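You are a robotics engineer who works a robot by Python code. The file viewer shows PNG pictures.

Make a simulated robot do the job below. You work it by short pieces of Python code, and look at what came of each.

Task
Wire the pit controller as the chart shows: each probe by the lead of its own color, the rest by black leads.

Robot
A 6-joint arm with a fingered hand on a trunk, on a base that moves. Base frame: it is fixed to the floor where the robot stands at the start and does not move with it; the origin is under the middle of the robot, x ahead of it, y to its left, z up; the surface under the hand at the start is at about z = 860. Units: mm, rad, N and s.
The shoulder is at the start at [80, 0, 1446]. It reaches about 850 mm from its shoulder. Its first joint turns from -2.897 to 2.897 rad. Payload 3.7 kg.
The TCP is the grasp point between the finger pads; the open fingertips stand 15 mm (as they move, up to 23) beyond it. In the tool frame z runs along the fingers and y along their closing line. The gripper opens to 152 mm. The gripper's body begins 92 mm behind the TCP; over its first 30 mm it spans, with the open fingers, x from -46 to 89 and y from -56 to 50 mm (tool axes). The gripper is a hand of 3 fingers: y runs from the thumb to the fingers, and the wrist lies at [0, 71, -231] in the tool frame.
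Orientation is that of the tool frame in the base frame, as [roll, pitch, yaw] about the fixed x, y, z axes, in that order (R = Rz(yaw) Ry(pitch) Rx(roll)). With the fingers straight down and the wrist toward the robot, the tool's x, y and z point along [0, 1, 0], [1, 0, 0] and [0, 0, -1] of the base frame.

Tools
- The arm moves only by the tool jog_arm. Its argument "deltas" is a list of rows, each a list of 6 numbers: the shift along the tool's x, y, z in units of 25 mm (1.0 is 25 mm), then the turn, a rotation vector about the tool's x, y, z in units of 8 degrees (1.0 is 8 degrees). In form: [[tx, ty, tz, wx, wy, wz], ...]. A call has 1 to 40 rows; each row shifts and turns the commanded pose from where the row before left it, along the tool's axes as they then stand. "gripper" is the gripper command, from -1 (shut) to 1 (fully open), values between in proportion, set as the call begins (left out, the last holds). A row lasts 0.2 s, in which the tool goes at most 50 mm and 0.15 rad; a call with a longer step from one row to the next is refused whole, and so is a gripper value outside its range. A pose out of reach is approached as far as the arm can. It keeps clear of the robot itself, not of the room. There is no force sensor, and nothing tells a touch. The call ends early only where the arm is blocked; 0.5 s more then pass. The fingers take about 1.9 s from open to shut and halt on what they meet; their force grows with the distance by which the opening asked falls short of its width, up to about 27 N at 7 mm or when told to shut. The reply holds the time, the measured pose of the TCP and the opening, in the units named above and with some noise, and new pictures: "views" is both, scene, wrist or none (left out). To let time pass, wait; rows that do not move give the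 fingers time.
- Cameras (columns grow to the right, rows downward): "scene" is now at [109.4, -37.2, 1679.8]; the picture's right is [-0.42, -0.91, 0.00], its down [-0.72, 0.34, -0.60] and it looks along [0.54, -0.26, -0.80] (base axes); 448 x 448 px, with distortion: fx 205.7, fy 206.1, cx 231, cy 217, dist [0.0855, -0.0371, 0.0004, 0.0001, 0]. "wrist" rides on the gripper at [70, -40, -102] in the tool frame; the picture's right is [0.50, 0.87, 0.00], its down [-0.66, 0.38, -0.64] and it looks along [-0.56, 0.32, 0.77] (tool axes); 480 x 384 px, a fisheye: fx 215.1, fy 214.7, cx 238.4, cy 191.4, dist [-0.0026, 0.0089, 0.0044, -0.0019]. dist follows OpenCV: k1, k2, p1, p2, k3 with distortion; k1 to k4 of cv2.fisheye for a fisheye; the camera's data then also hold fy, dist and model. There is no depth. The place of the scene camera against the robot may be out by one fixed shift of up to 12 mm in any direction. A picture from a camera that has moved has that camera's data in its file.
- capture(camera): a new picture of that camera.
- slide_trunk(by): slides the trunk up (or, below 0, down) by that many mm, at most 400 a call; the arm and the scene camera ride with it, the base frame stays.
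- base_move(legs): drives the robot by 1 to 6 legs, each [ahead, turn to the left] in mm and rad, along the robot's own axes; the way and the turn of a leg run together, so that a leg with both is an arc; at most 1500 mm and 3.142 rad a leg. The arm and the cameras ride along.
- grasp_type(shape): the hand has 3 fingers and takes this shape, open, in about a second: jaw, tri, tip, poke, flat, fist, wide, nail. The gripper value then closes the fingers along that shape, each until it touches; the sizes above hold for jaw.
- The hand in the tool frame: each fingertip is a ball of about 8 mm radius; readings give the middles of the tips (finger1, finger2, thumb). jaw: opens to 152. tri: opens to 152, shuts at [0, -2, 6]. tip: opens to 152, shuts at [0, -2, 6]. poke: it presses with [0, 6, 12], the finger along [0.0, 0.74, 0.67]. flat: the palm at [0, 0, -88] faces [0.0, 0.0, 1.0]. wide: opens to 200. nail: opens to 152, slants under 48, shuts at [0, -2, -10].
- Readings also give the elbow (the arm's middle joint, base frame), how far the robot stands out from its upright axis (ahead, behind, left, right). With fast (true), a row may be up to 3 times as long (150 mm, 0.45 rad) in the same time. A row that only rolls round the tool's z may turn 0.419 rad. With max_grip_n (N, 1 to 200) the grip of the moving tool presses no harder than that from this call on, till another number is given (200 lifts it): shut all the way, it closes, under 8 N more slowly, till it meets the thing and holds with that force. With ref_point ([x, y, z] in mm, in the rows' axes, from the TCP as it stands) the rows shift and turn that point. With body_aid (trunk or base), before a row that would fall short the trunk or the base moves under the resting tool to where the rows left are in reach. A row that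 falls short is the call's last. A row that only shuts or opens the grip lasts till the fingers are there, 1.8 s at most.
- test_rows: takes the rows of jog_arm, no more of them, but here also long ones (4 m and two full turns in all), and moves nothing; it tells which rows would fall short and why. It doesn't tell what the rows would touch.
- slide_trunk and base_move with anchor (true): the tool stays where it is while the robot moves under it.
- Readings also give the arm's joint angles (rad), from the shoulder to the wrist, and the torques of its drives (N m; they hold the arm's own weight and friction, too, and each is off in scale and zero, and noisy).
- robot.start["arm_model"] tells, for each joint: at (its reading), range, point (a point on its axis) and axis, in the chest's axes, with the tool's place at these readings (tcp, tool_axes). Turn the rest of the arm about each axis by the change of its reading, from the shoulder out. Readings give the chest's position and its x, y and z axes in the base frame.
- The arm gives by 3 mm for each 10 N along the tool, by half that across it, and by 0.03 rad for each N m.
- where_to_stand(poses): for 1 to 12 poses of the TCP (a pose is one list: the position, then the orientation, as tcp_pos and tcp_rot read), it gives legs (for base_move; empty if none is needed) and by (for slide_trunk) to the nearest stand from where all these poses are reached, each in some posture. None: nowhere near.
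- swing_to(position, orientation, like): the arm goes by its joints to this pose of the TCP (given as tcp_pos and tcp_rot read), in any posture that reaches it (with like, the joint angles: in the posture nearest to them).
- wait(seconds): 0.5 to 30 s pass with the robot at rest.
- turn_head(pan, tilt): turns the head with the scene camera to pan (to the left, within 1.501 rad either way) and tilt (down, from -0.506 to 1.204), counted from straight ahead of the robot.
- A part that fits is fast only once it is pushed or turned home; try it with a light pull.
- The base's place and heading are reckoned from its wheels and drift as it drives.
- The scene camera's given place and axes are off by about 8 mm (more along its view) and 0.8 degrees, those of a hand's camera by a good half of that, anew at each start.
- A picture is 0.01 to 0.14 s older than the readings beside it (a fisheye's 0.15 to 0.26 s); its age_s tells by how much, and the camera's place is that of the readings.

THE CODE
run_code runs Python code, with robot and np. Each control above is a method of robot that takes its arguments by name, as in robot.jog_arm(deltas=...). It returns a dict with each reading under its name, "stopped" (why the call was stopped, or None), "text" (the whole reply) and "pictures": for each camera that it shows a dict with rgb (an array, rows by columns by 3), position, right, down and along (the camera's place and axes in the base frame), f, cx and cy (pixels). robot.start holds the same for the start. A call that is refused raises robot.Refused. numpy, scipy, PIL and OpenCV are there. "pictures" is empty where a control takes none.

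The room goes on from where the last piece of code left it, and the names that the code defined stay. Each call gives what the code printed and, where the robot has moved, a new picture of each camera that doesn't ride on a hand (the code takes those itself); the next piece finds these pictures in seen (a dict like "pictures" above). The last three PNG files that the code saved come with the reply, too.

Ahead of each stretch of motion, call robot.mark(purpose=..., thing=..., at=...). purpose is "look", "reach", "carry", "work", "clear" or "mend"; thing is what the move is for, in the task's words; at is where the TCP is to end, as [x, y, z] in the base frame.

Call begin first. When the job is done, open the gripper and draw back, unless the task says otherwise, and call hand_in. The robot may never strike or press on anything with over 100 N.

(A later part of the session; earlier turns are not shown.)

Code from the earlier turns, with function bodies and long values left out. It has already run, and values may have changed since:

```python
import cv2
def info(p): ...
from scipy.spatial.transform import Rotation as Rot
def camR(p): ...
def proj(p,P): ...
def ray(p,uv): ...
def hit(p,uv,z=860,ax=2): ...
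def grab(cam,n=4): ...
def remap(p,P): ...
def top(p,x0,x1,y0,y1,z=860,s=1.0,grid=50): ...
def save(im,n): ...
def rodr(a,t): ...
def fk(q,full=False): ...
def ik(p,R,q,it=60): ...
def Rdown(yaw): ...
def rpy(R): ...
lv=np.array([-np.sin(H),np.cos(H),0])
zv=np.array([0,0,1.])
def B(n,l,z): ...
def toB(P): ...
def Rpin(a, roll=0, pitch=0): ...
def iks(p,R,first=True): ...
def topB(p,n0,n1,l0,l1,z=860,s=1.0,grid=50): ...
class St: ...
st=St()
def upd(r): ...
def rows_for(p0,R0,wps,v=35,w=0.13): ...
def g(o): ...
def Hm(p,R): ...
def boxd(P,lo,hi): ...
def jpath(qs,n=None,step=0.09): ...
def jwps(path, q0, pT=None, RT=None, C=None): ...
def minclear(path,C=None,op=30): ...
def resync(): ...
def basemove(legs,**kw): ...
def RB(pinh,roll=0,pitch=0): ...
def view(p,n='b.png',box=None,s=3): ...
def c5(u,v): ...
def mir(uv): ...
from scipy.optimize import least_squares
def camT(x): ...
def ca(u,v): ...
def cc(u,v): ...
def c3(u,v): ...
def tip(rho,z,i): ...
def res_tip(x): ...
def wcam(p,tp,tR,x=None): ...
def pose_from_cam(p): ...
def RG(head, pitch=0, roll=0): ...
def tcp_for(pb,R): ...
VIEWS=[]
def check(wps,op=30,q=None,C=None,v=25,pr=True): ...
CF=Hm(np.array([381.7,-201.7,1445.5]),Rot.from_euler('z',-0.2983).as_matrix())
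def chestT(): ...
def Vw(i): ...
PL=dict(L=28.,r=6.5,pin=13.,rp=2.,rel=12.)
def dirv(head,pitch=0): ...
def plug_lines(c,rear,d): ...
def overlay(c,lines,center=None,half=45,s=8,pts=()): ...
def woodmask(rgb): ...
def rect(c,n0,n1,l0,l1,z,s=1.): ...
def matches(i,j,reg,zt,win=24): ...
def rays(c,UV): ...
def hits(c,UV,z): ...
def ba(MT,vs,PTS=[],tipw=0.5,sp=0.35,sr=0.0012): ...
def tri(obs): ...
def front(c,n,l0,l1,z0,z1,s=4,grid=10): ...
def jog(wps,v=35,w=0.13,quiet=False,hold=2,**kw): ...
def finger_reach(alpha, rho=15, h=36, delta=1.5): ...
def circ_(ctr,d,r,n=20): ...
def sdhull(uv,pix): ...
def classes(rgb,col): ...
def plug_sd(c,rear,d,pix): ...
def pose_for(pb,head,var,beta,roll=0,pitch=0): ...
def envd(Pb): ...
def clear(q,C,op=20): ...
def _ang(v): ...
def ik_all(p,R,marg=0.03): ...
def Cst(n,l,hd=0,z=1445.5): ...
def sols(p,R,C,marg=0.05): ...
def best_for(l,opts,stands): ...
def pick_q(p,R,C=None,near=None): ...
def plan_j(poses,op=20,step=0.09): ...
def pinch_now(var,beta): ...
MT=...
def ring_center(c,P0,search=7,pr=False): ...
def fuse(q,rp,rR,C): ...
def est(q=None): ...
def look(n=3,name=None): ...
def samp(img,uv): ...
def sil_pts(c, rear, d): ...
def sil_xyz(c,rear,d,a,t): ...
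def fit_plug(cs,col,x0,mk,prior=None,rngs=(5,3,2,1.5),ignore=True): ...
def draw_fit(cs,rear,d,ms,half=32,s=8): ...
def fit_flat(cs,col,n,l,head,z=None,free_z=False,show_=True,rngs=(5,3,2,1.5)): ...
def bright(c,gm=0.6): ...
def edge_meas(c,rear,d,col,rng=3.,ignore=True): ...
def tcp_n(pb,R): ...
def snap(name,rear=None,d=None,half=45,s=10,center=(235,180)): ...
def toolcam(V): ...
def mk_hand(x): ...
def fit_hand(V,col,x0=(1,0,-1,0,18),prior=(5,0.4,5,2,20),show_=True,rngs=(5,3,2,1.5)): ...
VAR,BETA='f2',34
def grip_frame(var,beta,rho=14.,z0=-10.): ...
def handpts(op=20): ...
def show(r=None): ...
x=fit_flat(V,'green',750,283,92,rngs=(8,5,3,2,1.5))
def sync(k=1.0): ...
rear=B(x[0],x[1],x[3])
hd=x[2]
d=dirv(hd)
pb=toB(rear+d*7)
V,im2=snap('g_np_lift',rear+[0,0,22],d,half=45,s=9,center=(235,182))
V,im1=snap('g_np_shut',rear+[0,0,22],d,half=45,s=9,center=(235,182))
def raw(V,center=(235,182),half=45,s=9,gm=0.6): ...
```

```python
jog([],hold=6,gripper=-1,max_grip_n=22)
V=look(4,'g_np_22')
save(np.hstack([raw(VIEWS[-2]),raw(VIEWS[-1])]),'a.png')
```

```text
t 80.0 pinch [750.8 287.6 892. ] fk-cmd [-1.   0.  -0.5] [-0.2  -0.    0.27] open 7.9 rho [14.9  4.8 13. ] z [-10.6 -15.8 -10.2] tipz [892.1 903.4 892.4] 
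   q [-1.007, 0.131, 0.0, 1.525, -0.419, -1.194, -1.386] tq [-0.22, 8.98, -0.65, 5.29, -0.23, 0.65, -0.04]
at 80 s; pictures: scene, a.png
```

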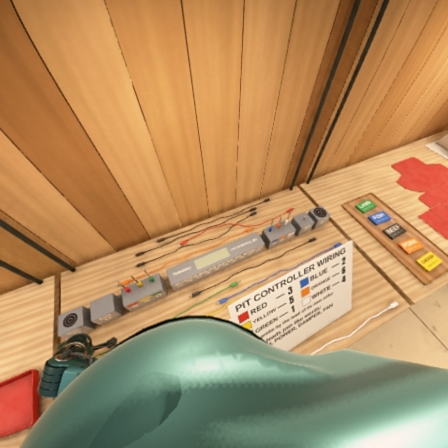

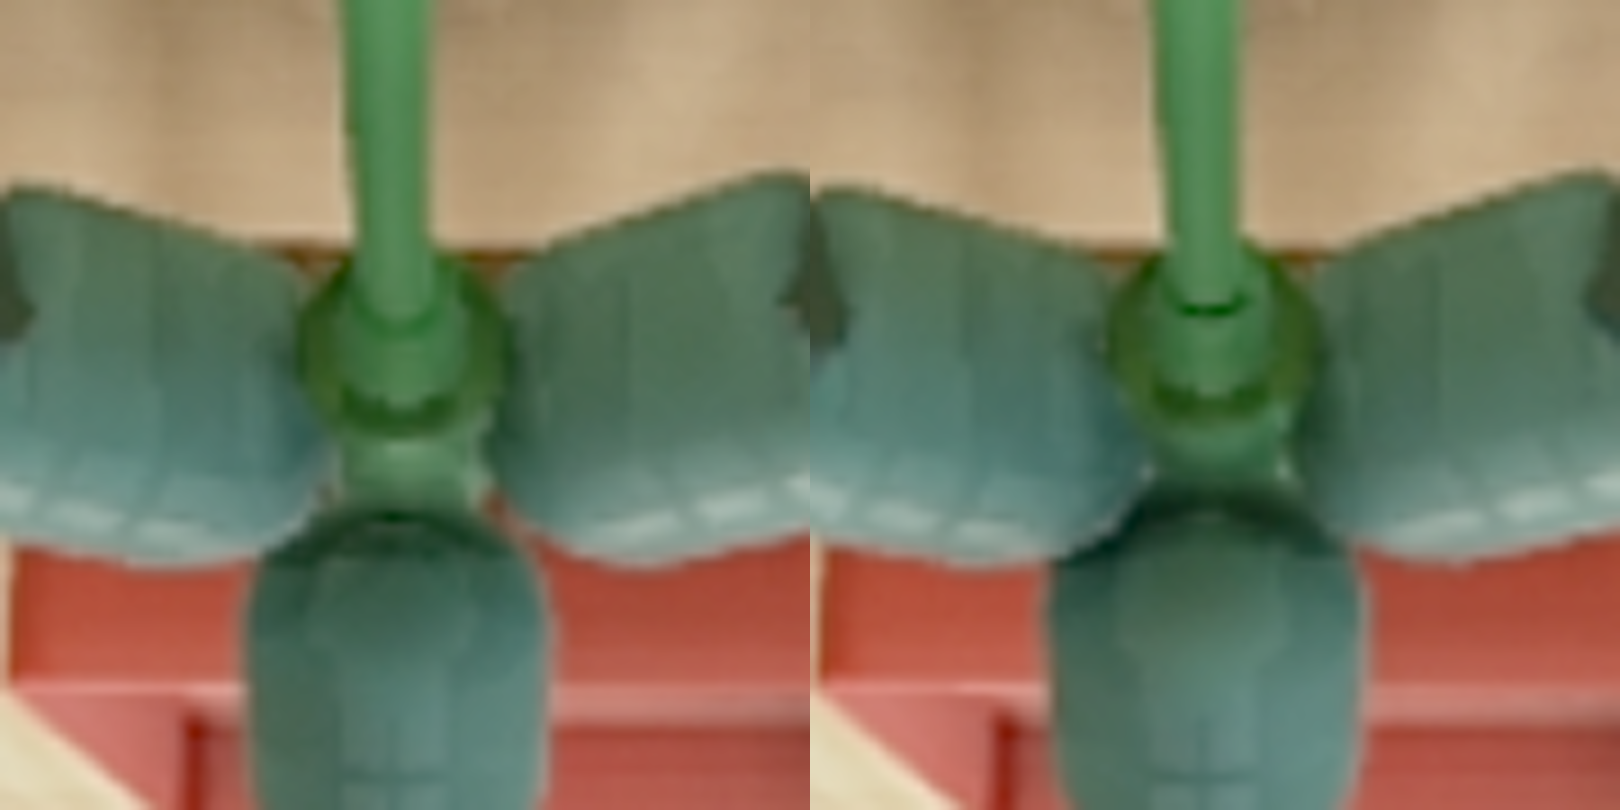

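```python
BETA=36
wps=[pose_for((735,230,935),75,VAR,BETA),pose_for((740,90,950),25,VAR,BETA),pose_for((760,-15,950),0,VAR,BETA)]
bad,path=check(wps,op=14)
```

```text
ik err 0.0417 margins [1.81 0.9  0.43 2.19 0.   1.69] maxstep 0.12 qend [-0.7  -0.25  0.    2.13 -0.66 -2.01 -0.42] {'table': 38, 'wall': 298, 'boxes': 34, 'probeL': 74, 'probeR': 430, 'chart': 90}
at 80 s; pictures: none, as the robot has not moved
```

```python
for pb in((760,-15,945),(785,8,905),(810,8,895)):
    for gam in(36,50,60):
        for roll in(0,15,30):
            p,R=pose_for(pb,0,VAR,gam,roll); s_=sols(p,R,CF,0.02)
            print(pb,gam,roll,[(q.round(2).tolist(),{k:v for k,v in clear(q,CF,10).items() if v<25}) for q in s_])
```

```text
(760, -15, 945) 36 0 []
(760, -15, 945) 36 15 [([-0.47, -0.34, 0.0, 2.21, -0.4, -1.83, -0.49], {})]
(760, -15, 945) 36 30 [([-0.16, -0.39, 0.0, 2.23, -0.11, -1.66, -0.68], {})]
(760, -15, 945) 50 0 [([-0.87, -0.36, 0.0, 2.08, -0.75, -1.86, -0.09], {})]
(760, -15, 945) 50 15 [([-0.66, -0.46, 0.0, 2.18, -0.53, -1.61, -0.13], {})]
(760, -15, 945) 50 30 [([-0.33, -0.53, 0.0, 2.21, -0.23, -1.34, -0.34], {})]
(760, -15, 945) 60 0 [([-1.01, -0.41, 0.0, 2.01, -0.84, -1.79, 0.16], {})]
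(760, -15, 945) 60 15 [([-0.83, -0.51, 0.0, 2.11, -0.67, -1.52, 0.18], {})]
(760, -15, 945) 60 30 [([-0.55, -0.59, 0.0, 2.14, -0.43, -1.19, 0.05], {})]
(785, 8, 905) 36 0 [([-0.71, -0.16, 0.0, 1.89, -0.62, -1.91, -0.31], {'boxes': 16})]
(785, 8, 905) 36 15 [([-0.51, -0.25, 0.0, 2.0, -0.39, -1.72, -0.39], {'boxes': 15})]
(785, 8, 905) 36 30 [([-0.26, -0.31, 0.0, 2.02, -0.12, -1.54, -0.56], {'table': 21, 'boxes': 15})]
(785, 8, 905) 50 0 [([-0.85, -0.26, 0.0, 1.86, -0.73, -1.75, -0.02], {})]
(785, 8, 905) 50 15 [([-0.68, -0.35, 0.0, 1.97, -0.53, -1.52, -0.06], {})]
(785, 8, 905) 50 30 [([-0.42, -0.42, 0.0, 2.0, -0.27, -1.27, -0.22], {'table': 13, 'boxes': 24})]
(785, 8, 905) 60 0 [([-0.96, -0.29, 0.0, 1.78, -0.83, -1.67, 0.22], {'table': 10})]
(785, 8, 905) 60 15 [([-0.82, -0.39, 0.0, 1.89, -0.67, -1.43, 0.23], {'table': 10})]
(785, 8, 905) 60 30 [([-0.6, -0.46, 0.0, 1.93, -0.46, -1.14, 0.14], {'table': 7})]
(810, 8, 895) 36 0 [([-0.65, -0.1, 0.0, 1.79, -0.62, -1.85, -0.34], {'boxes': -10})]
(810, 8, 895) 36 15 [([-0.46, -0.19, 0.0, 1.9, -0.39, -1.68, -0.43], {'table': 18, 'boxes': -10})]
(810, 8, 895) 36 30 [([-0.23, -0.24, 0.0, 1.93, -0.12, -1.52, -0.59], {'table': 11, 'boxes': -10})]
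(810, 8, 895) 50 0 [([-0.77, -0.2, 0.0, 1.77, -0.73, -1.68, -0.06], {'table': 21, 'boxes': -1})]
(810, 8, 895) 50 15 [([-0.6, -0.29, 0.0, 1.88, -0.53, -1.46, -0.12], {'table': 15, 'boxes': -1})]
(810, 8, 895) 50 30 [([-0.37, -0.35, 0.0, 1.92, -0.25, -1.24, -0.27], {'table': 3, 'boxes': -2})]
(810, 8, 895) 60 0 [([-0.86, -0.24, 0.0, 1.7, -0.84, -1.58, 0.17], {'table': 0, 'boxes': 7})]
(810, 8, 895) 60 15 [([-0.72, -0.33, 0.0, 1.81, -0.67, -1.35, 0.17], {'table': 0, 'boxes': 6})]
(810, 8, 895) 60 30 [([-0.51, -0.4, 0.0, 1.85, -0.43, -1.09, 0.06], {'table': -3, 'boxes': 5})]
at 80 s; pictures: none, as the robot has not moved
```

```python
wps=[pose_for((735,230,925),75,VAR,40),pose_for((740,90,940),25,VAR,48,5),pose_for((755,-12,945),0,VAR,50,5)]
bad,path=check(wps,op=14)
if bad<1e-3:
    robot.mark(purpose='carry',thing='green lead',at=list(wps[-1][0]))
    jog(wps,v=35,w=0.14,hold=3)
    V=look(4,'g_panel1'); view(V)
    save(front(V,837,-260,200,850,950,s=3.4,grid=20),'a.png')
```

```text
ik err 0.0000 margins [1.8  0.75 0.44 2.18 0.21 1.7 ] maxstep 0.11 qend [-0.84 -0.4   0.    2.13 -0.68 -1.8  -0.06] {'table': 34, 'wall': 302, 'boxes': 34, 'probeL': 95, 'probeR': 435, 'chart': 90}
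t 83.9 pinch [754.9 -11.9 946.3] fk-cmd [-0.1  0.1  1.3] [-0.27 -0.11  0.18] open 7.8 rho [14.9  5.9 13. ] z [-10.6 -15.6 -10.2] tipz [947.3 959.8 945.8] 
   q [-0.85, -0.398, 0.0, 2.129, -0.684, -1.805, -0.065] tq [-0.24, 1.1, -0.49, 4.24, -0.59, 0.29, -0.02]
at 84 s; pictures: scene, b.png, a.png
```

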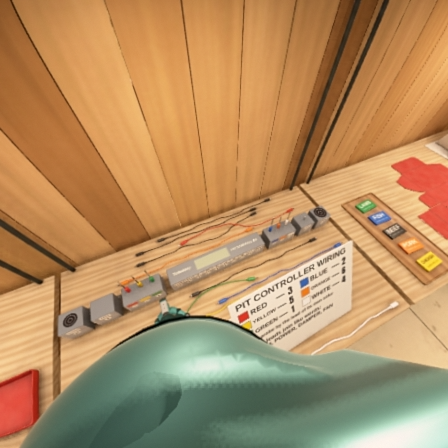

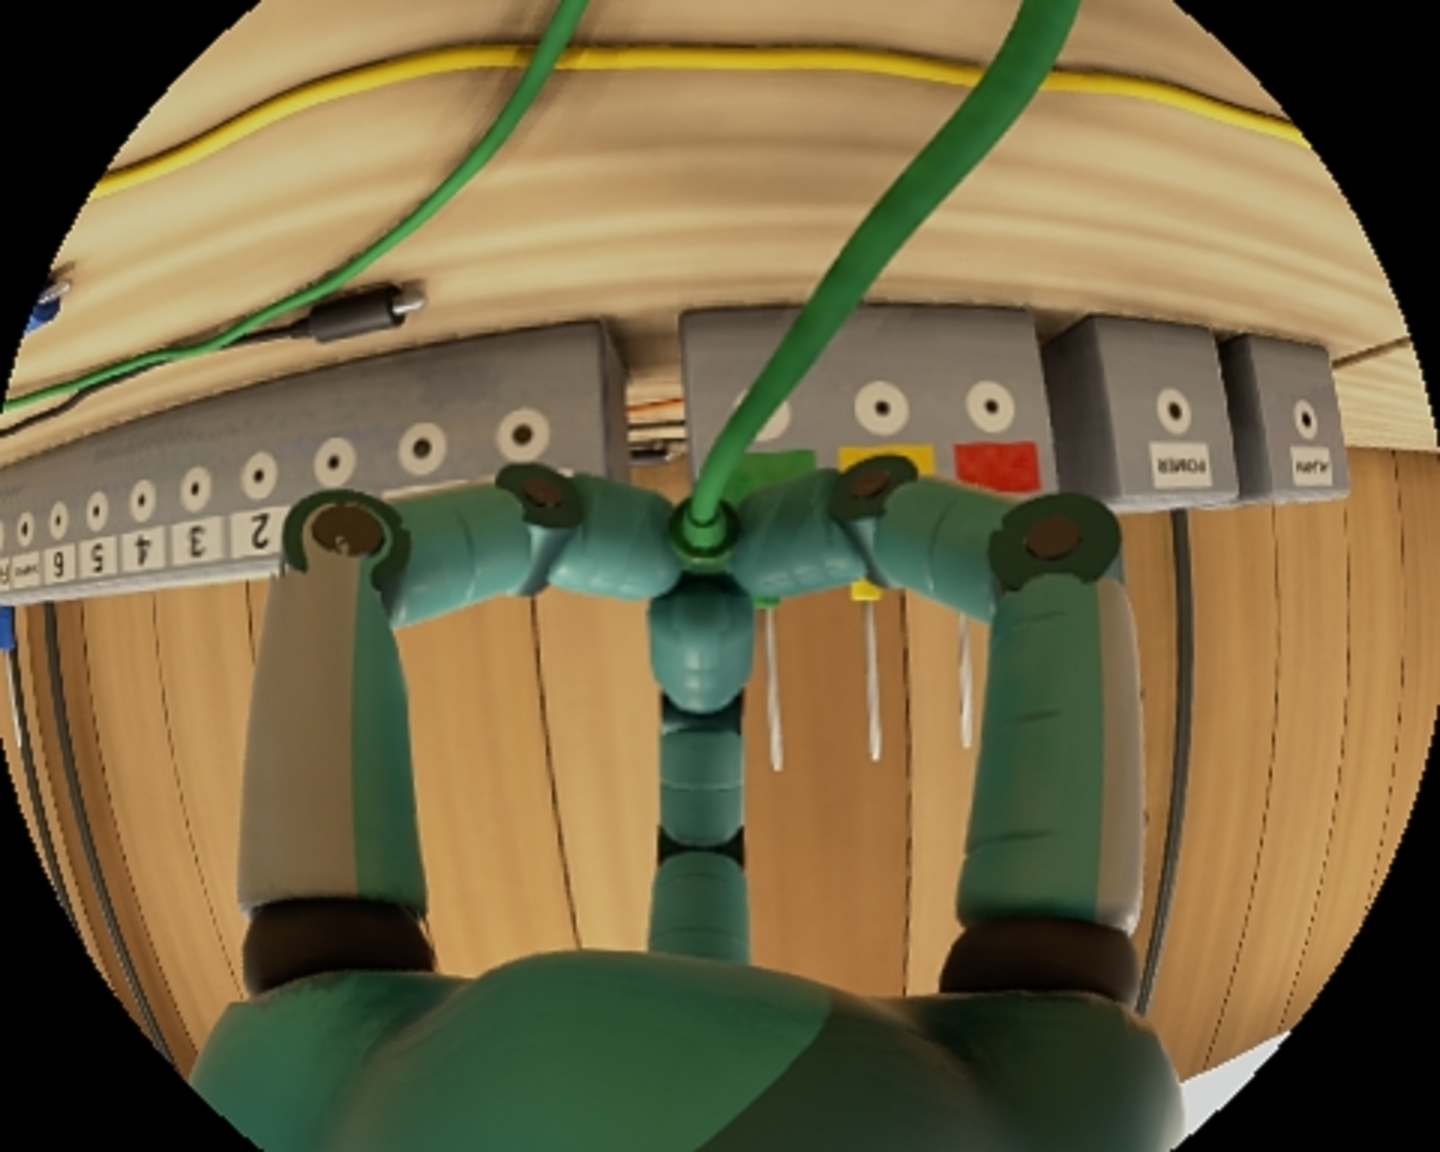

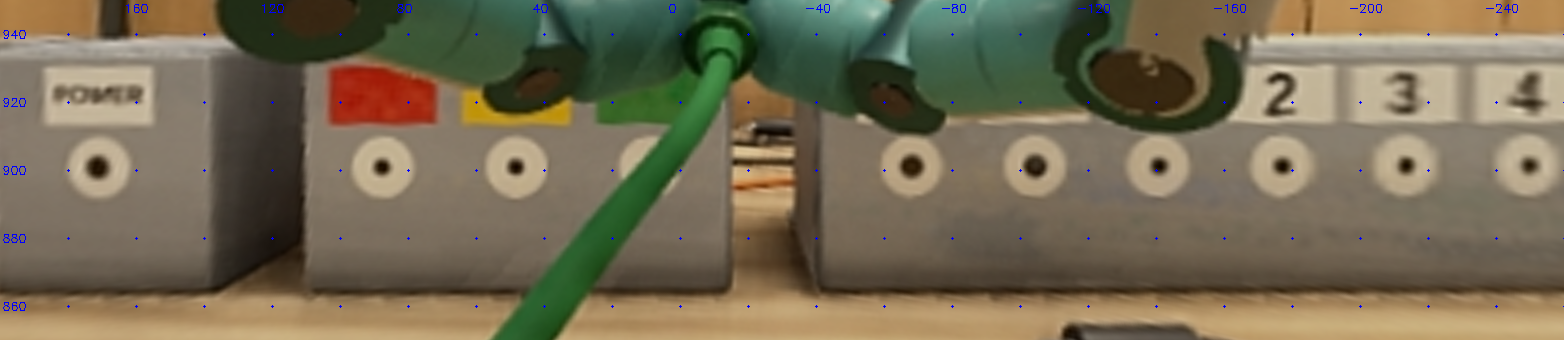

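```python
wps=[pose_for((788,0,932),0,VAR,52,5)]
bad,path=check(wps,op=14)
robot.mark(purpose='carry',thing='green lead',at=list(wps[-1][0]))
jog(wps,v=20,hold=3)
V=look(4,'g_panel2'); view(V)
save(front(V,840,-260,200,850,950,s=3.4,grid=20),'a.png')
```

```text
ik err 0.0000 margins [2.05 0.8  0.5  2.17 0.25 2.93] maxstep 0.06 qend [-0.78 -0.31  0.    2.   -0.7  -1.71 -0.07] {'table': 53, 'wall': 288, 'boxes': 35, 'probeL': 62, 'probeR': 435, 'chart': 104}
t 85.4 pinch [ 7.872e+02 -6.000e-01  9.325e+02] fk-cmd [-0.7 -0.6  0.5] [-0.15 -0.13  0.09] open 7.8 rho [14.9  5.9 13. ] z [-10.6 -15.6 -10.2] tipz [933.4 946.1 932. ] 
   q [-0.789, -0.318, 0.0, 2.005, -0.7, -1.714, -0.066] tq [0.17, 2.09, -0.77, 4.99, -0.66, 0.22, -0.01]
at 85 s; pictures: scene, b.png, a.png
```

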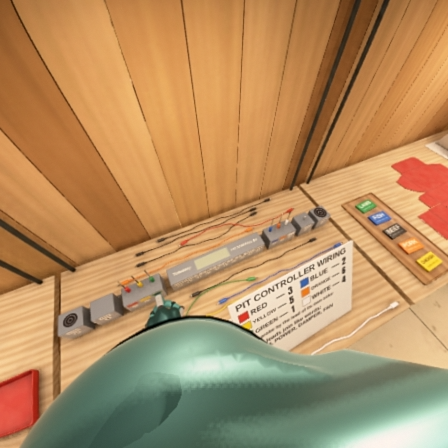

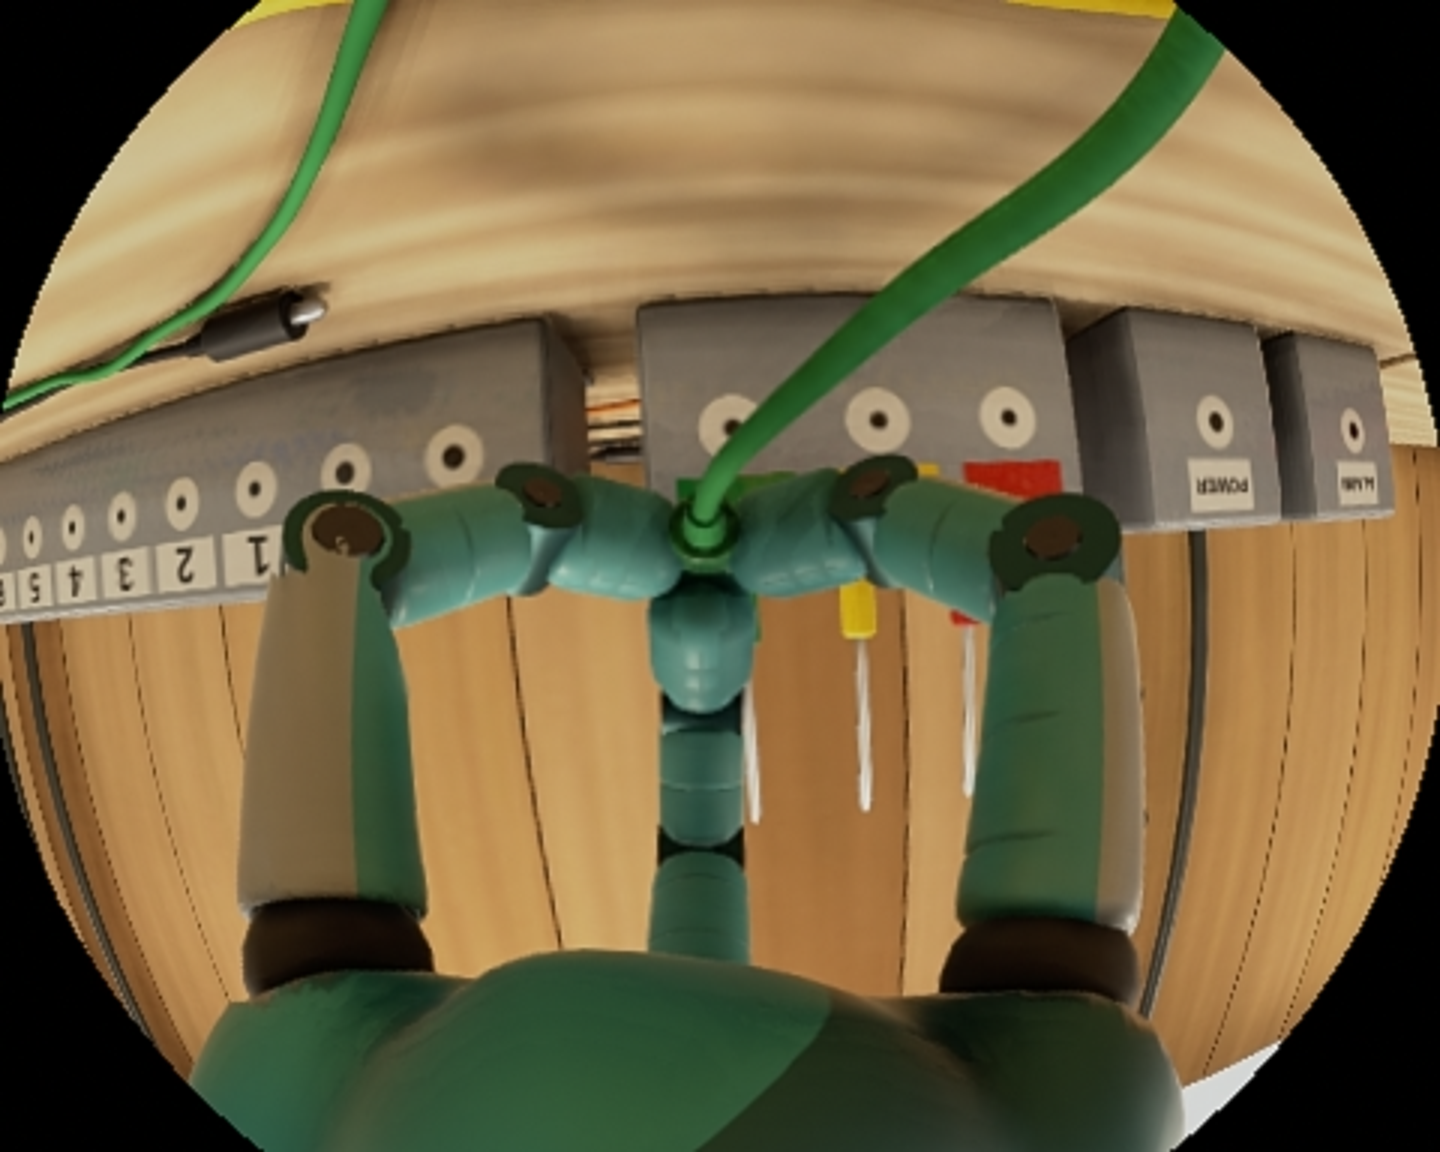

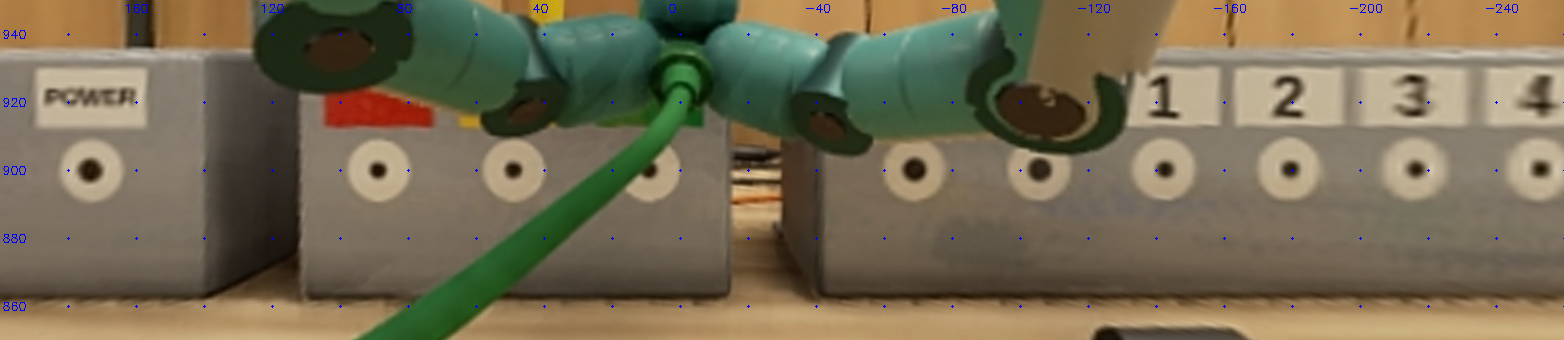

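```python
def ring_center(c,P0,search=5,pr=False,rh=2.4):
    s=4; h=12+search; t=np.arange(-h*s,h*s+1)/s
    def get(P0,t):
        im=remap(c,P0+t[None,:,None]*lv+t[:,None,None]*zv).astype(np.float32)
        ok=(im[...,0]>=im[...,1]-4)&(im.max(2)-im.min(2)<0.33*im.max(2)+12)
        return im.mean(2),cv2.erode(ok.astype(np.uint8),np.ones((7,7),np.uint8))>0
    im,ok=get(P0,t); im=np.where(ok,im,np.median(im[ok]) if ok.any() else 0).astype(np.float32)
    tt=np.arange(-11*s,11*s+1)/s; d=np.hypot(*np.meshgrid(tt,tt)); tm=cv2.GaussianBlur(((d<9.2)*1.-(d<rh)*2.).astype(np.float32),(0,0),3)
    m=cv2.matchTemplate(im,tm,cv2.TM_CCOEFF_NORMED); j,i=np.unravel_index(m.argmax(),m.shape); P0=P0+t[i+11*s]*lv+t[j+11*s]*zv
    t=np.arange(-13*s,13*s+1)/s; im,ok=get(P0,t); X,Y=np.meshgrid(t,t); k0=(np.hypot(X,Y)<12)&(Y<11.5); k=k0&ok
    if k.sum()<200: return P0,0,0,99
    def f(x):
        d=np.hypot((X[k]-x[0])/x[2],(Y[k]-x[1])/x[3]); sg=lambda v:1/(1+np.exp(np.clip(v/x[4],-30,30)))
        A=np.c_[np.ones(k.sum()),X[k],Y[k],sg(d-9.2),sg(d-x[5])]; co=np.linalg.lstsq(A,im[k],rcond=None)[0]; return A@co-im[k]
    s_=least_squares(f,[0.01,0.01,1,1,0.5,rh],bounds=([-3,-3,.85,.85,.1,1.5],[3,3,1.15,1.15,2,4]))
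    P=P0+s_.x[0]*lv+s_.x[1]*zv; rms=np.sqrt(np.mean(s_.fun**2))
    if pr: print('ring',toB(P).round(2),'ncc %.2f vis %.2f'%(m.max(),k.sum()/k0.sum()),s_.x[2:].round(2),'rms %.1f'%rms)
    return P,m.max(),k.sum()/k0.sum(),rms
JL=dict(ALARM=265,POWER=173.5,RED=89,YELLOW=49,GREEN=9,cALARM=-69,cPOWER=-105.7,j1=-142.5,j2=-179.4,j3=-216.3,j4=-253,j5=-290,j6=-327,cDAMPER=-364,cFAN=-401,BLUE=-479,ORANGE=-519,WHITE=-559,DAMPER=-644,FAN=-735)
nm={v.get('name'):i for i,v in enumerate(VIEWS)}
PTS=[]
for k in list(JL)[:12]:
    ob=[]
    for v in(nm['g_panel1'],nm['g_panel2']):
        P,ncc,vis,rms=ring_center(Vw(v),B(840,JL[k],900),pr=(v==nm['g_panel2']),search=7)
        if ncc>0.7 and vis>0.45 and rms<10: ob.append((v,proj(Vw(v),P),0.15 if vis>0.85 else 0.3))
    if k=='POWER':
        for v,z0 in((1,894),(13,900)): ob.append((v,proj(Vw(v),ring_center(Vw(v),B(838,177,z0),search=8)[0]),0.3))
    if len(ob)>1: PTS.append(dict(name=k,P=B(840,JL[k],900),obs=ob))
vs=[0,1,3,9,12,13,nm['g_np_pre'],nm['g_panel1'],nm['g_panel2']]
MT2=[m for m in MT if hash((m[0],m[1],round(m[2][0],2)))%3==0]
for i in(0,3,13):
    for j in vs[-3:]: MT2+=matches(i,j,(500,830,-200,380),860.3,win=20)[::2]
print(len(MT2))
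s=ba(MT2,vs,PTS,tipw=0.35,sp=0.5,sr=0.0015); print(s.x[7:7+6*len(vs)].reshape(-1,6).round(4))
for p,X in zip(PTS,s.x[7+6*len(vs):].reshape(-1,3)): print(p['name'],toB(X).round(1))
```

```text
ring [840.   263.14 899.89] ncc 0.86 vis 0.90 [1.   0.96 0.74 3.3 ] rms 4.9
ring [840.   173.42 899.97] ncc 0.88 vis 0.90 [1.   0.96 0.47 3.15] rms 3.6
ring [840.    88.79 900.02] ncc 0.95 vis 0.95 [1.   0.97 0.33 2.43] rms 3.1
ring [840.    48.96 900.08] ncc 0.91 vis 0.92 [1.   0.97 0.28 2.6 ] rms 6.3
ring [840.     9.2  900.12] ncc 0.57 vis 0.51 [0.98 0.99 0.28 2.7 ] rms 2.8
ring [840.   -68.81 900.1 ] ncc 0.86 vis 0.84 [1.   0.94 0.42 1.5 ] rms 4.3
ring [ 840.   -105.62  900.14] ncc 0.72 vis 0.73 [1.01 0.94 0.33 3.46] rms 10.7
ring [ 840.   -142.45  900.31] ncc 0.92 vis 0.97 [1.01 0.97 0.41 2.48] rms 3.8
ring [ 840.   -179.3   900.33] ncc 0.92 vis 0.96 [1.01 0.97 0.45 2.48] rms 4.6
ring [ 840.   -216.17  900.4 ] ncc 0.92 vis 0.96 [1.04 0.95 0.75 1.5 ] rms 4.5
ring [ 840.   -252.91  900.43] ncc 0.91 vis 0.96 [1.03 0.95 0.75 1.5 ] rms 5.5
ring [ 840.   -289.69  900.44] ncc 0.92 vis 0.96 [1.03 0.96 0.76 2.  ] rms 4.9
963
cam [ 1.8564e+00  1.9359e+00 -9.9550e-01  1.1000e-03 -8.3000e-03 -6.0000e-03] zt 859.89 sd [0.449  0.3732 0.5891 0.0014 0.0018 0.0018 0.704 ] rms 0.47
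[[ 1.3025e+00 -7.7750e-01 -3.6620e-01 -0.0000e+00  3.3000e-03  1.1000e-03]
 [-1.4890e-01 -2.5880e-01  1.0650e-01 -9.0000e-04  1.0000e-04  7.0000e-04]
 [-7.6400e-02  1.5710e-01  2.4000e-02 -9.0000e-04 -2.0000e-04 -9.0000e-04]
 [-2.2700e-02  1.0670e-01  2.6050e-01  4.0000e-04 -4.0000e-04  1.4000e-03]
 [-2.5430e-01 -8.2140e-01 -8.6400e-02  1.0000e-04 -1.2000e-03  6.0000e-04]
 [ 6.0180e-01  1.0550e-01  1.2280e-01  1.6000e-03 -1.6000e-03 -1.3000e-03]
 [ 2.8900e-02  2.9200e-01 -2.0970e-01  4.0000e-04  0.0000e+00 -1.6000e-03]
 [-2.4560e-01  2.0100e-01 -1.1280e-01  7.0000e-04 -5.0000e-04 -1.0000e-04]
 [-2.0810e-01  3.4030e-01  2.2540e-01  6.0000e-04 -4.0000e-04  4.0000e-04]]
ALARM [838.8 264.3 900.1]
POWER [838.7 174.5 900. ]
RED [838.6  89.4 899.9]
YELLOW [838.7  49.5 899.9]
cALARM [840.3 -69.6 899.4]
j1 [ 839.6 -144.   899.5]
j2 [ 839.2 -181.1  899.5]
j3 [ 839.3 -218.5  899.5]
j4 [ 839.5 -256.1  899.4]
j5 [ 839.9 -294.1  899.2]
at 85 s; pictures: none, as the robot has not moved
```

```python
XC=s.x[:6].copy(); ZT=860.; PAN=839.; ZJ=899.7
PL.update(L=28.,r=6.2,pin=13.5); RB_,RE_,RL_=3.7,2.8,10.5
def rear_lines(c,rear,d):
    cl=lambda a:np.vstack([a,a[:1]])
    return [cl(circ_(rear,d,PL['r'],40)),cl(circ_(rear,d,RB_,30)),cl(circ_(rear-d*RL_,d,RE_,30)),cl(circ_(rear+d*PL['L'],d,PL['r'],40))]
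def zoom(c,lines,center,half=22,s=16,gm=0.55):
    b=bright(c,gm); a=overlay(b,lines,center=center,half=half,s=s); r=overlay(b,[np.array([c['position']+c['right']*9+c['along']]*2)],center=center,half=half,s=s)
    return np.vstack([r,cv2.addWeighted(a,0.6,r,0.4,0)])
ims=[]
for k in('g_np_pre','g_np_down'):
    c=Vw(nm[k]); x=fit_flat(c,'green',751.7,280.6,90,show_=False,rngs=(3,2,1.5)); rr_,dd=B(x[0],x[1],x[3]),dirv(x[2])
    ims.append(zoom(c,rear_lines(c,rr_,dd),proj(c,rr_+dd*5),half=20,s=13))
c=Vw(nm['g_nail_down']); x=fit_flat(c,'green',765,208,86,show_=False,rngs=(3,2,1.5)); rr_,dd=B(x[0],x[1],x[3]),dirv(x[2])
ims.append(zoom(c,rear_lines(c,rr_,dd)+plug_lines(c,rr_,dd),proj(c,rr_+dd*14),half=52,s=5))
save(np.hstack(ims),'a.png')
```

```text
plug green rear n,l,head,z [751.7 279.1  89.9 866.2] sd [0.1  0.29 0.35 0.01] med 0.13 [34]
plug green rear n,l,head,z [751.7 277.1  90.2 866.2] sd [0.08 0.35 0.31 0.01] med 0.21 [37]
plug green rear n,l,head,z [764.4 208.   83.9 866.2] sd [0.12 0.1  0.43 0.01] med 0.09 [28]
at 85 s; pictures: a.png
```

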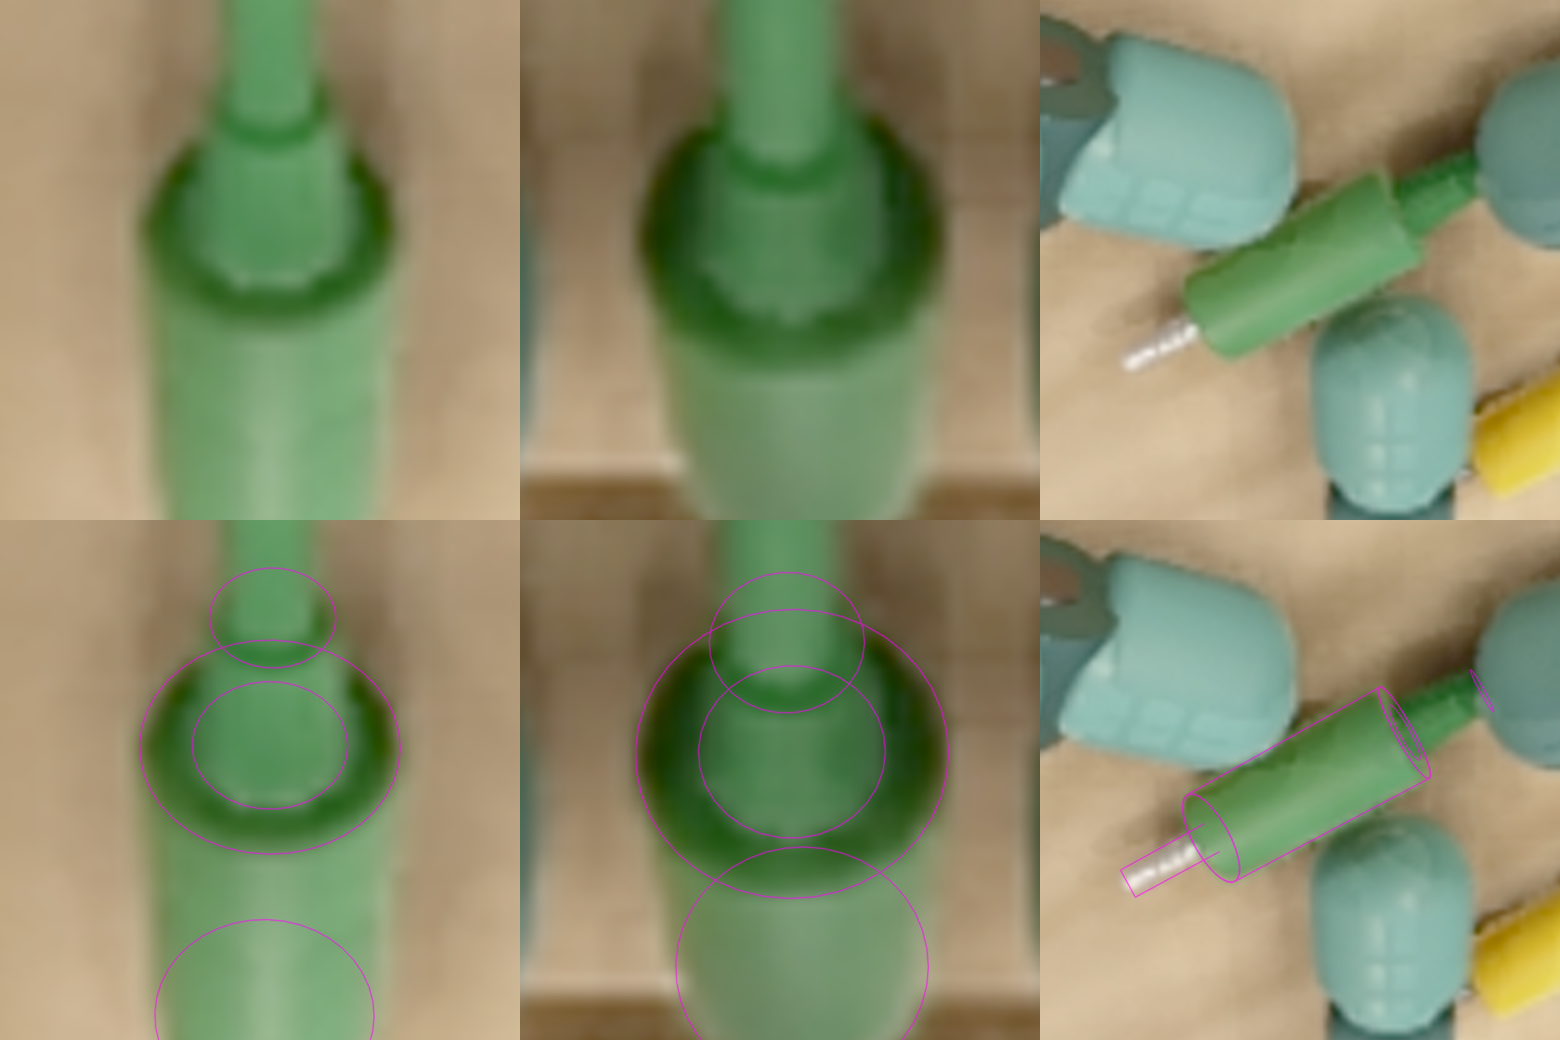

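```python
PL['r']=6.1
def mk_pen(var):
    pn,G=grip_frame(var,0.)   # G: third finger's radial, left, toward palm
    def mk(x):
        # x: rear centre fwd,left,up in plug axes from the pinch; yaw; beta
        p,G=grip_frame(var,x[4]); y=np.radians(x[3]); d=G@np.array([np.cos(y),np.sin(y),0]); return p+G@x[:3],d
    return mk
def ring_edges(c,ctr,d,r,ths,rng,sign=0,chroma=False):
    v=c['position']-ctr; e1=np.cross(d,c['right']); e1/=np.linalg.norm(e1); e1*=np.sign(e1@c['down']); e2=np.cross(d,e1); e2*=np.sign(e2@c['right'])
    P=lambda rr:ctr+rr*(np.cos(ths)[:,None]*e1+np.sin(ths)[:,None]*e2)
    uv=proj(c,P(r)); nr=proj(c,P(r+0.2))-uv; nr/=np.linalg.norm(nr,axis=1,keepdims=True)
    s=np.arange(-rng-0.75,rng+0.76,0.125); pr=samp(np.sqrt(c['rgb']/255.),uv[:,None]+s[None,:,None]*nr[:,None]); gr=pr[:,12:]-pr[:,:-12]; sm=s[6:-6]
    gm=np.linalg.norm(gr,axis=2) if sign==0 else np.clip(sign*gr.mean(2)*1.7,0,None)
    j=gm.argmax(1); off=np.array([(np.clip(a-0.7*a[k],0,None)*(np.abs(sm-sm[k])<1)*sm).sum()/max((np.clip(a-0.7*a[k],0,None)*(np.abs(sm-sm[k])<1)).sum(),1e-9) for a,k in zip(gm,j)])
    k=(gm.max(1)>0.025)&(j>0)&(j<len(sm)-1)
    return ths[k],(uv+off[:,None]*nr)[k],nr[k]
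def ring_xyz(c,ctr,d,r,ths):
    e1=np.cross(d,c['right']); e1/=np.linalg.norm(e1); e1*=np.sign(e1@c['down']); e2=np.cross(d,e1); e2*=np.sign(e2@c['right'])
    return ctr+r*(np.cos(ths)[:,None]*e1+np.sin(ths)[:,None]*e2)
def fit_rear(V,x0,var='f2',prior=(2,2,2,6,6),rngs=(2.5,1.5,1.),cam=None,mk=None):
    c=toolcam(V) if cam is None else cam; mk=mk or mk_pen(var); x=np.array(x0,float); D=np.radians
    spec=[(0,PL['r'],D(np.arange(-130,131,8.)),0,0.3),(0,RB_,D(np.arange(-96,97,8.)),-1,0.4),(-RL_,RE_,D(np.arange(-72,73,8.)),1,0.3)]
    for rng in rngs:
        rear,d=mk(x); ms=[ring_edges(c,rear+a*d,d,r,t,rng,sg) for a,r,t,sg,w in spec]
        def f(y):
            rear,d=mk(y); return np.concatenate([((proj(c,ring_xyz(c,rear+a*d,d,r,t))-E)*nr).sum(1)/w for (a,r,_,_,w),(t,E,nr) in zip(spec,ms) if len(t)]+[(y-x0)/np.array(prior)])
        s=least_squares(f,x,loss='cauchy',f_scale=1.); x=s.x
    rear,d=mk(x); ctr=proj(c,rear); half,sc=20,13; im=zoom(c,rear_lines(c,rear,d)[:3],ctr,half=half,s=sc); x0_,y0_=int(ctr[0]-half),int(ctr[1]-half)
    for t,E,nr in ms:
        for e in E: cv2.circle(im,(int((e[0]-x0_)*sc+(sc-1)/2),int((e[1]-y0_)*sc+(sc-1)/2)+2*half*sc),2,(0,255,255),-1)
    print('rear fit',x.round(2),'tip(tool)',(rear+d*41.5).round(2),[len(m[0]) for m in ms],'med %.2f'%np.median(np.abs(s.fun)))
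    return x,im
ims=[]
for k in('g_np_down','g_np_closed','g_np_lift','g_np_shut','g_np_22','g_panel1','g_panel2'):
    print(k,end=' '); x,im=fit_rear(VIEWS[nm[k]],(-7,0,-4.5,0,35)); ims.append(im)
save(np.hstack([ims[1],ims[4],ims[6]]),'a.png')
```

```text
g_np_down rear fit [-12.36   0.32  -5.92  12.91  38.79] tip(tool) [-4.89 13.9  12.21] [30, 25, 5] med 0.63
g_np_closed rear fit [-7.370e+00  6.200e-01 -4.550e+00  2.000e-02  3.524e+01] tip(tool) [-15.49   9.68  13.41] [25, 25, 18] med 0.49
g_np_lift rear fit [-6.26  0.47 -4.5  -1.54 38.35] tip(tool) [-15.77   8.35  15.38] [25, 20, 15] med 0.58
g_np_shut rear fit [-9.1   0.63 -3.07 -0.4  37.83] tip(tool) [-14.3    8.65  12.29] [25, 25, 17] med 0.44
g_np_22 rear fit [-6.7   0.55 -4.16 -0.24 35.44] tip(tool) [-16.21   9.79  13.57] [20, 22, 17] med 0.69
g_panel1 rear fit [-8.14  0.78 -2.22  4.5  29.16] tip(tool) [-16.12  13.96   8.13] [33, 20, 3] med 0.97
g_panel2 rear fit [-9.67  0.82  0.39 -1.31 19.48] tip(tool) [-20.09  11.44   0.25] [32, 22, 0] med 0.65
at 85 s; pictures: a.png
```

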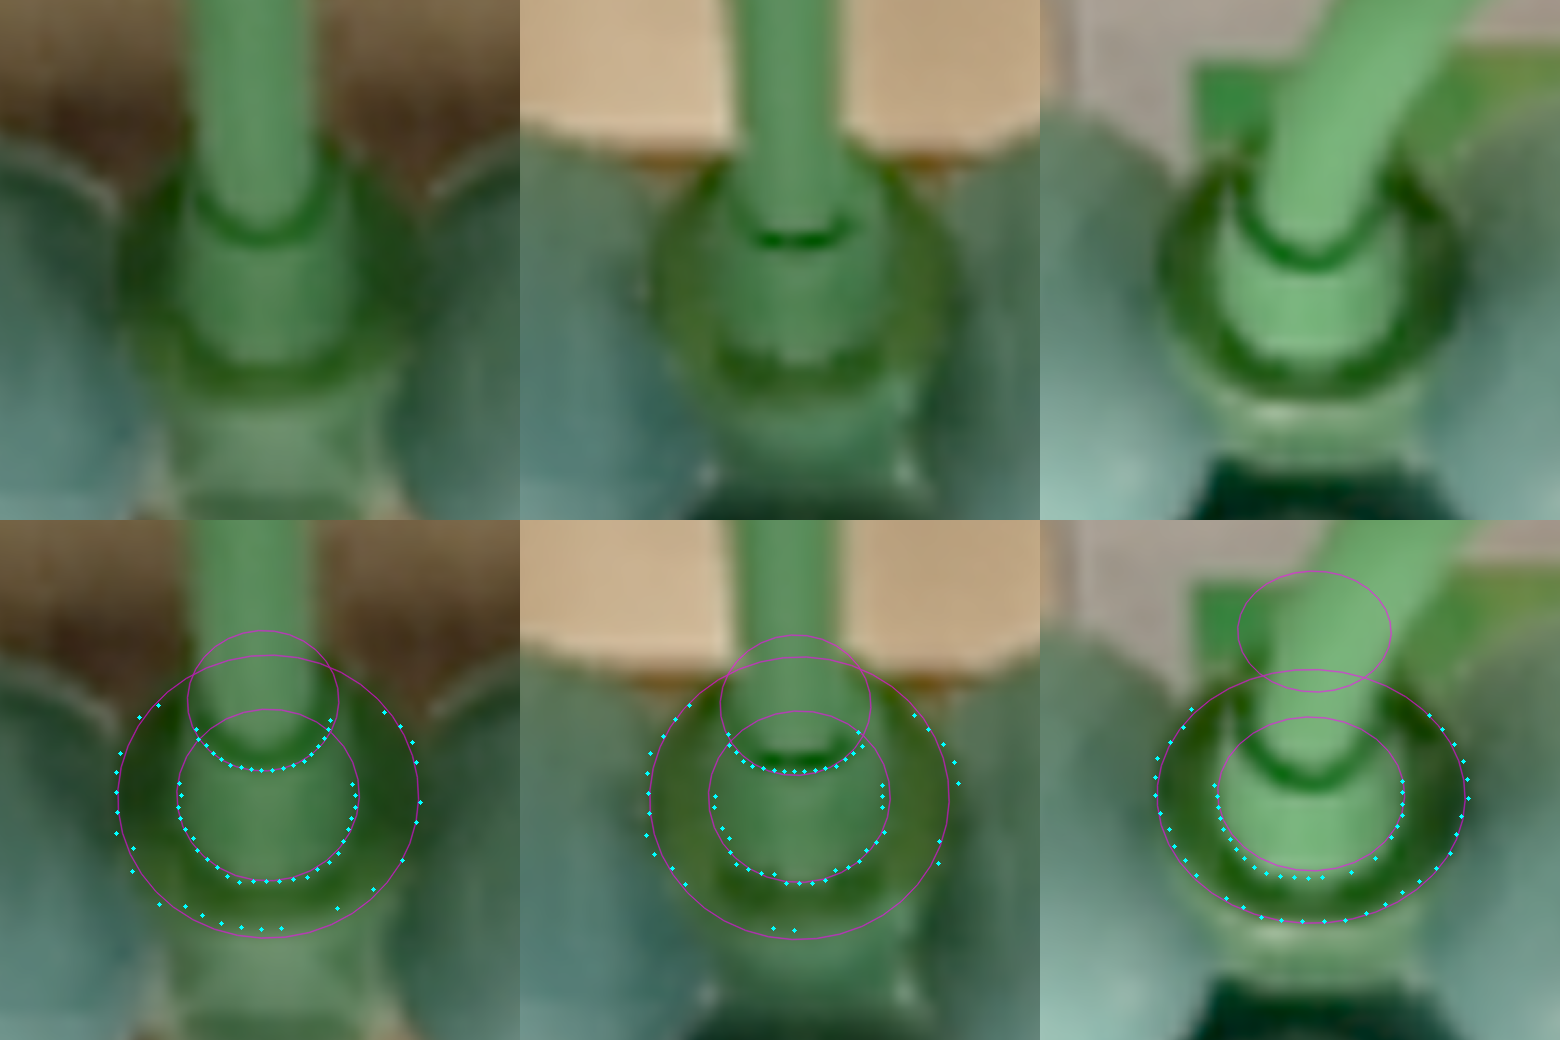

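```python
ims=[]
for k,b0 in(('g_np_closed',35),('g_np_22',36),('g_panel1',41),('g_panel2',41)):
    print(k,end=' '); x,im=fit_rear(VIEWS[nm[k]],(-7,0.6,-4,0,b0),prior=(0.3,2,2,6,6),rngs=(1.5,1.2,1.)); ims.append(im)
save(np.hstack(ims[1:]),'a.png')
```

```text
g_np_closed rear fit [-7.03  0.63 -4.65  0.08 35.19] tip(tool) [-15.67   9.84  13.67] [23, 25, 18] med 0.47
g_np_22 rear fit [-7.    0.58 -4.08 -0.11 35.53] tip(tool) [-15.95   9.78  13.37] [20, 23, 17] med 0.70
g_panel1 rear fit [-7.02  0.79 -3.41  0.23 38.97] tip(tool) [-14.82   9.66  14.34] [21, 25, 19] med 0.39
g_panel2 rear fit [-7.04  0.78 -3.33 -0.71 38.75] tip(tool) [-15.27   9.12  14.17] [21, 25, 19] med 0.36
at 85 s; pictures: a.png
```

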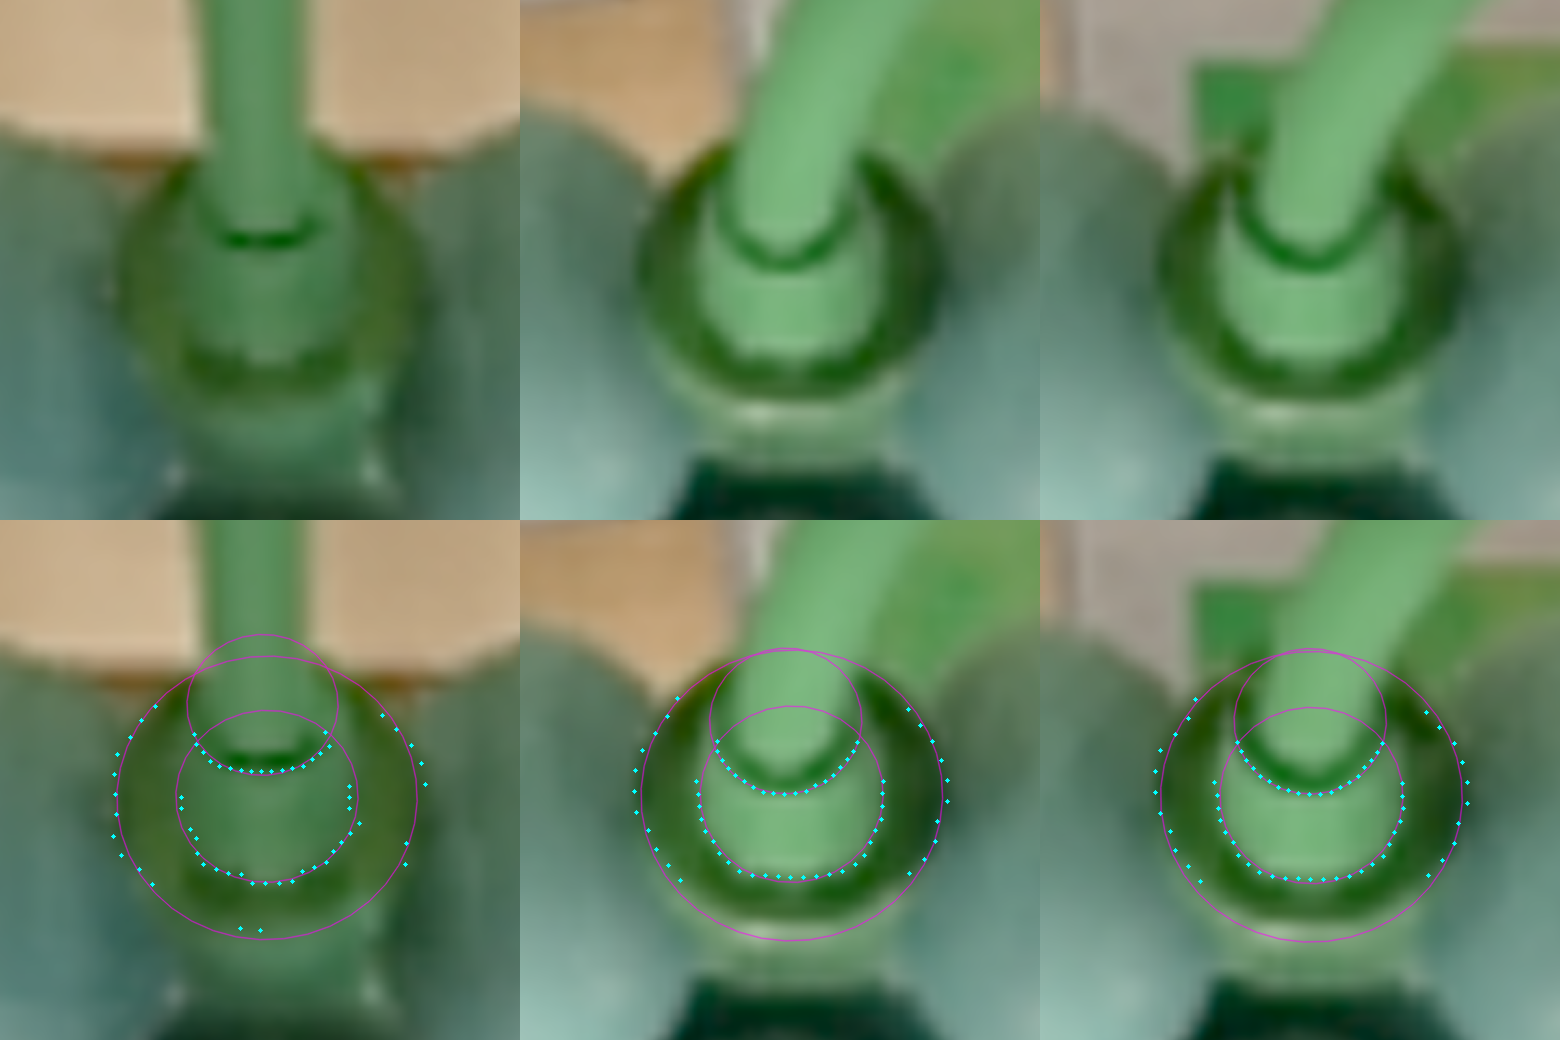

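```python
V=Vw(nm['g_panel2'])
for k in('YELLOW','GREEN','cALARM'): P,*_=ring_center(V,B(PAN,JL[k],900),pr=True,search=3,rh=2.5 if k!='cALARM' else 3.2); JL[k]=toB(P)[1]; 
JP=ring_center(V,B(PAN,JL['GREEN'],900),search=2)[0]
xh=np.array([-7,0.78,-3.4,-0.25,38.0]); rear_t,d_t=mk_pen('f2')(xh); TIP=rear_t+d_t*41.5
def tip_pose(tipb,gam,roll=0,yaw=0):
    R=pose_for((0,0,0),yaw,VAR,gam,roll)[1]; return B(*tipb)-R@TIP,R
def tipnow():
    ep,eR=est(); return toB(ep+eR@TIP)
sync(); jb=toB(JP); print(jb,tipnow())
wps=[tip_pose(jb+[-14,0,0],48,5)+(15,),tip_pose(jb+[-5,0,0],48,5)+(5,)]; bad,path=check(wps,op=10)
robot.mark(purpose='work',thing='green lead into the green probe jack',at=list(tip_pose(jb+[13,0,0],48,5)[0]))
jog(wps,hold=3); print('tip',tipnow().round(1))
V=look(4,'g_preins'); view(V,s=2); x,im=fit_rear(V,xh,prior=(0.3,2,2,6,6),rngs=(1.5,1.2,1.)); save(im,'a.png')
```

```text
ring [839.    49.2  899.61] ncc 0.91 vis 0.92 [1.   0.98 0.29 2.62] rms 6.1
ring [839.     9.22 899.58] ncc 0.58 vis 0.50 [0.98 1.   0.28 2.73] rms 2.8
ring [839.   -69.31 899.44] ncc 0.88 vis 0.84 [1.   0.95 0.42 1.5 ] rms 4.3
[839.           9.22731443 899.58252505] [ 8.21535073e+02 -3.78037085e-01  9.37628123e+02]
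ik err 0.0000 margins [2.09 0.86 0.63 2.19 0.31 2.91] maxstep 0.07 qend [-0.73 -0.24  0.    1.85 -0.65 -1.66 -0.09] {'table': 23, 'wall': 275, 'boxes': 8, 'probeL': 49, 'probeR': 440, 'chart': 101}
t 87.5 pinch [799.7   9.2 896.8] fk-cmd [ 0.3  0.3 -0. ] [-0.05 -0.11  0.03] open 7.8 rho [14.9  5.9 13. ] z [-10.6 -15.6 -10.2] tipz [897.8 910.2 896.3] 
   q [-0.737, -0.243, 0.0, 1.85, -0.649, -1.658, -0.089] tq [-0.58, 3.16, -0.54, 4.38, -0.59, 0.2, 0.03]
tip [834.3   9.5 899.6]
rear fit [-6.99  0.8  -3.42 -0.28 39.37] tip(tool) [-14.87   9.27  14.54] [25, 25, 19] med 0.36
at 88 s; pictures: scene, b.png, a.png
```

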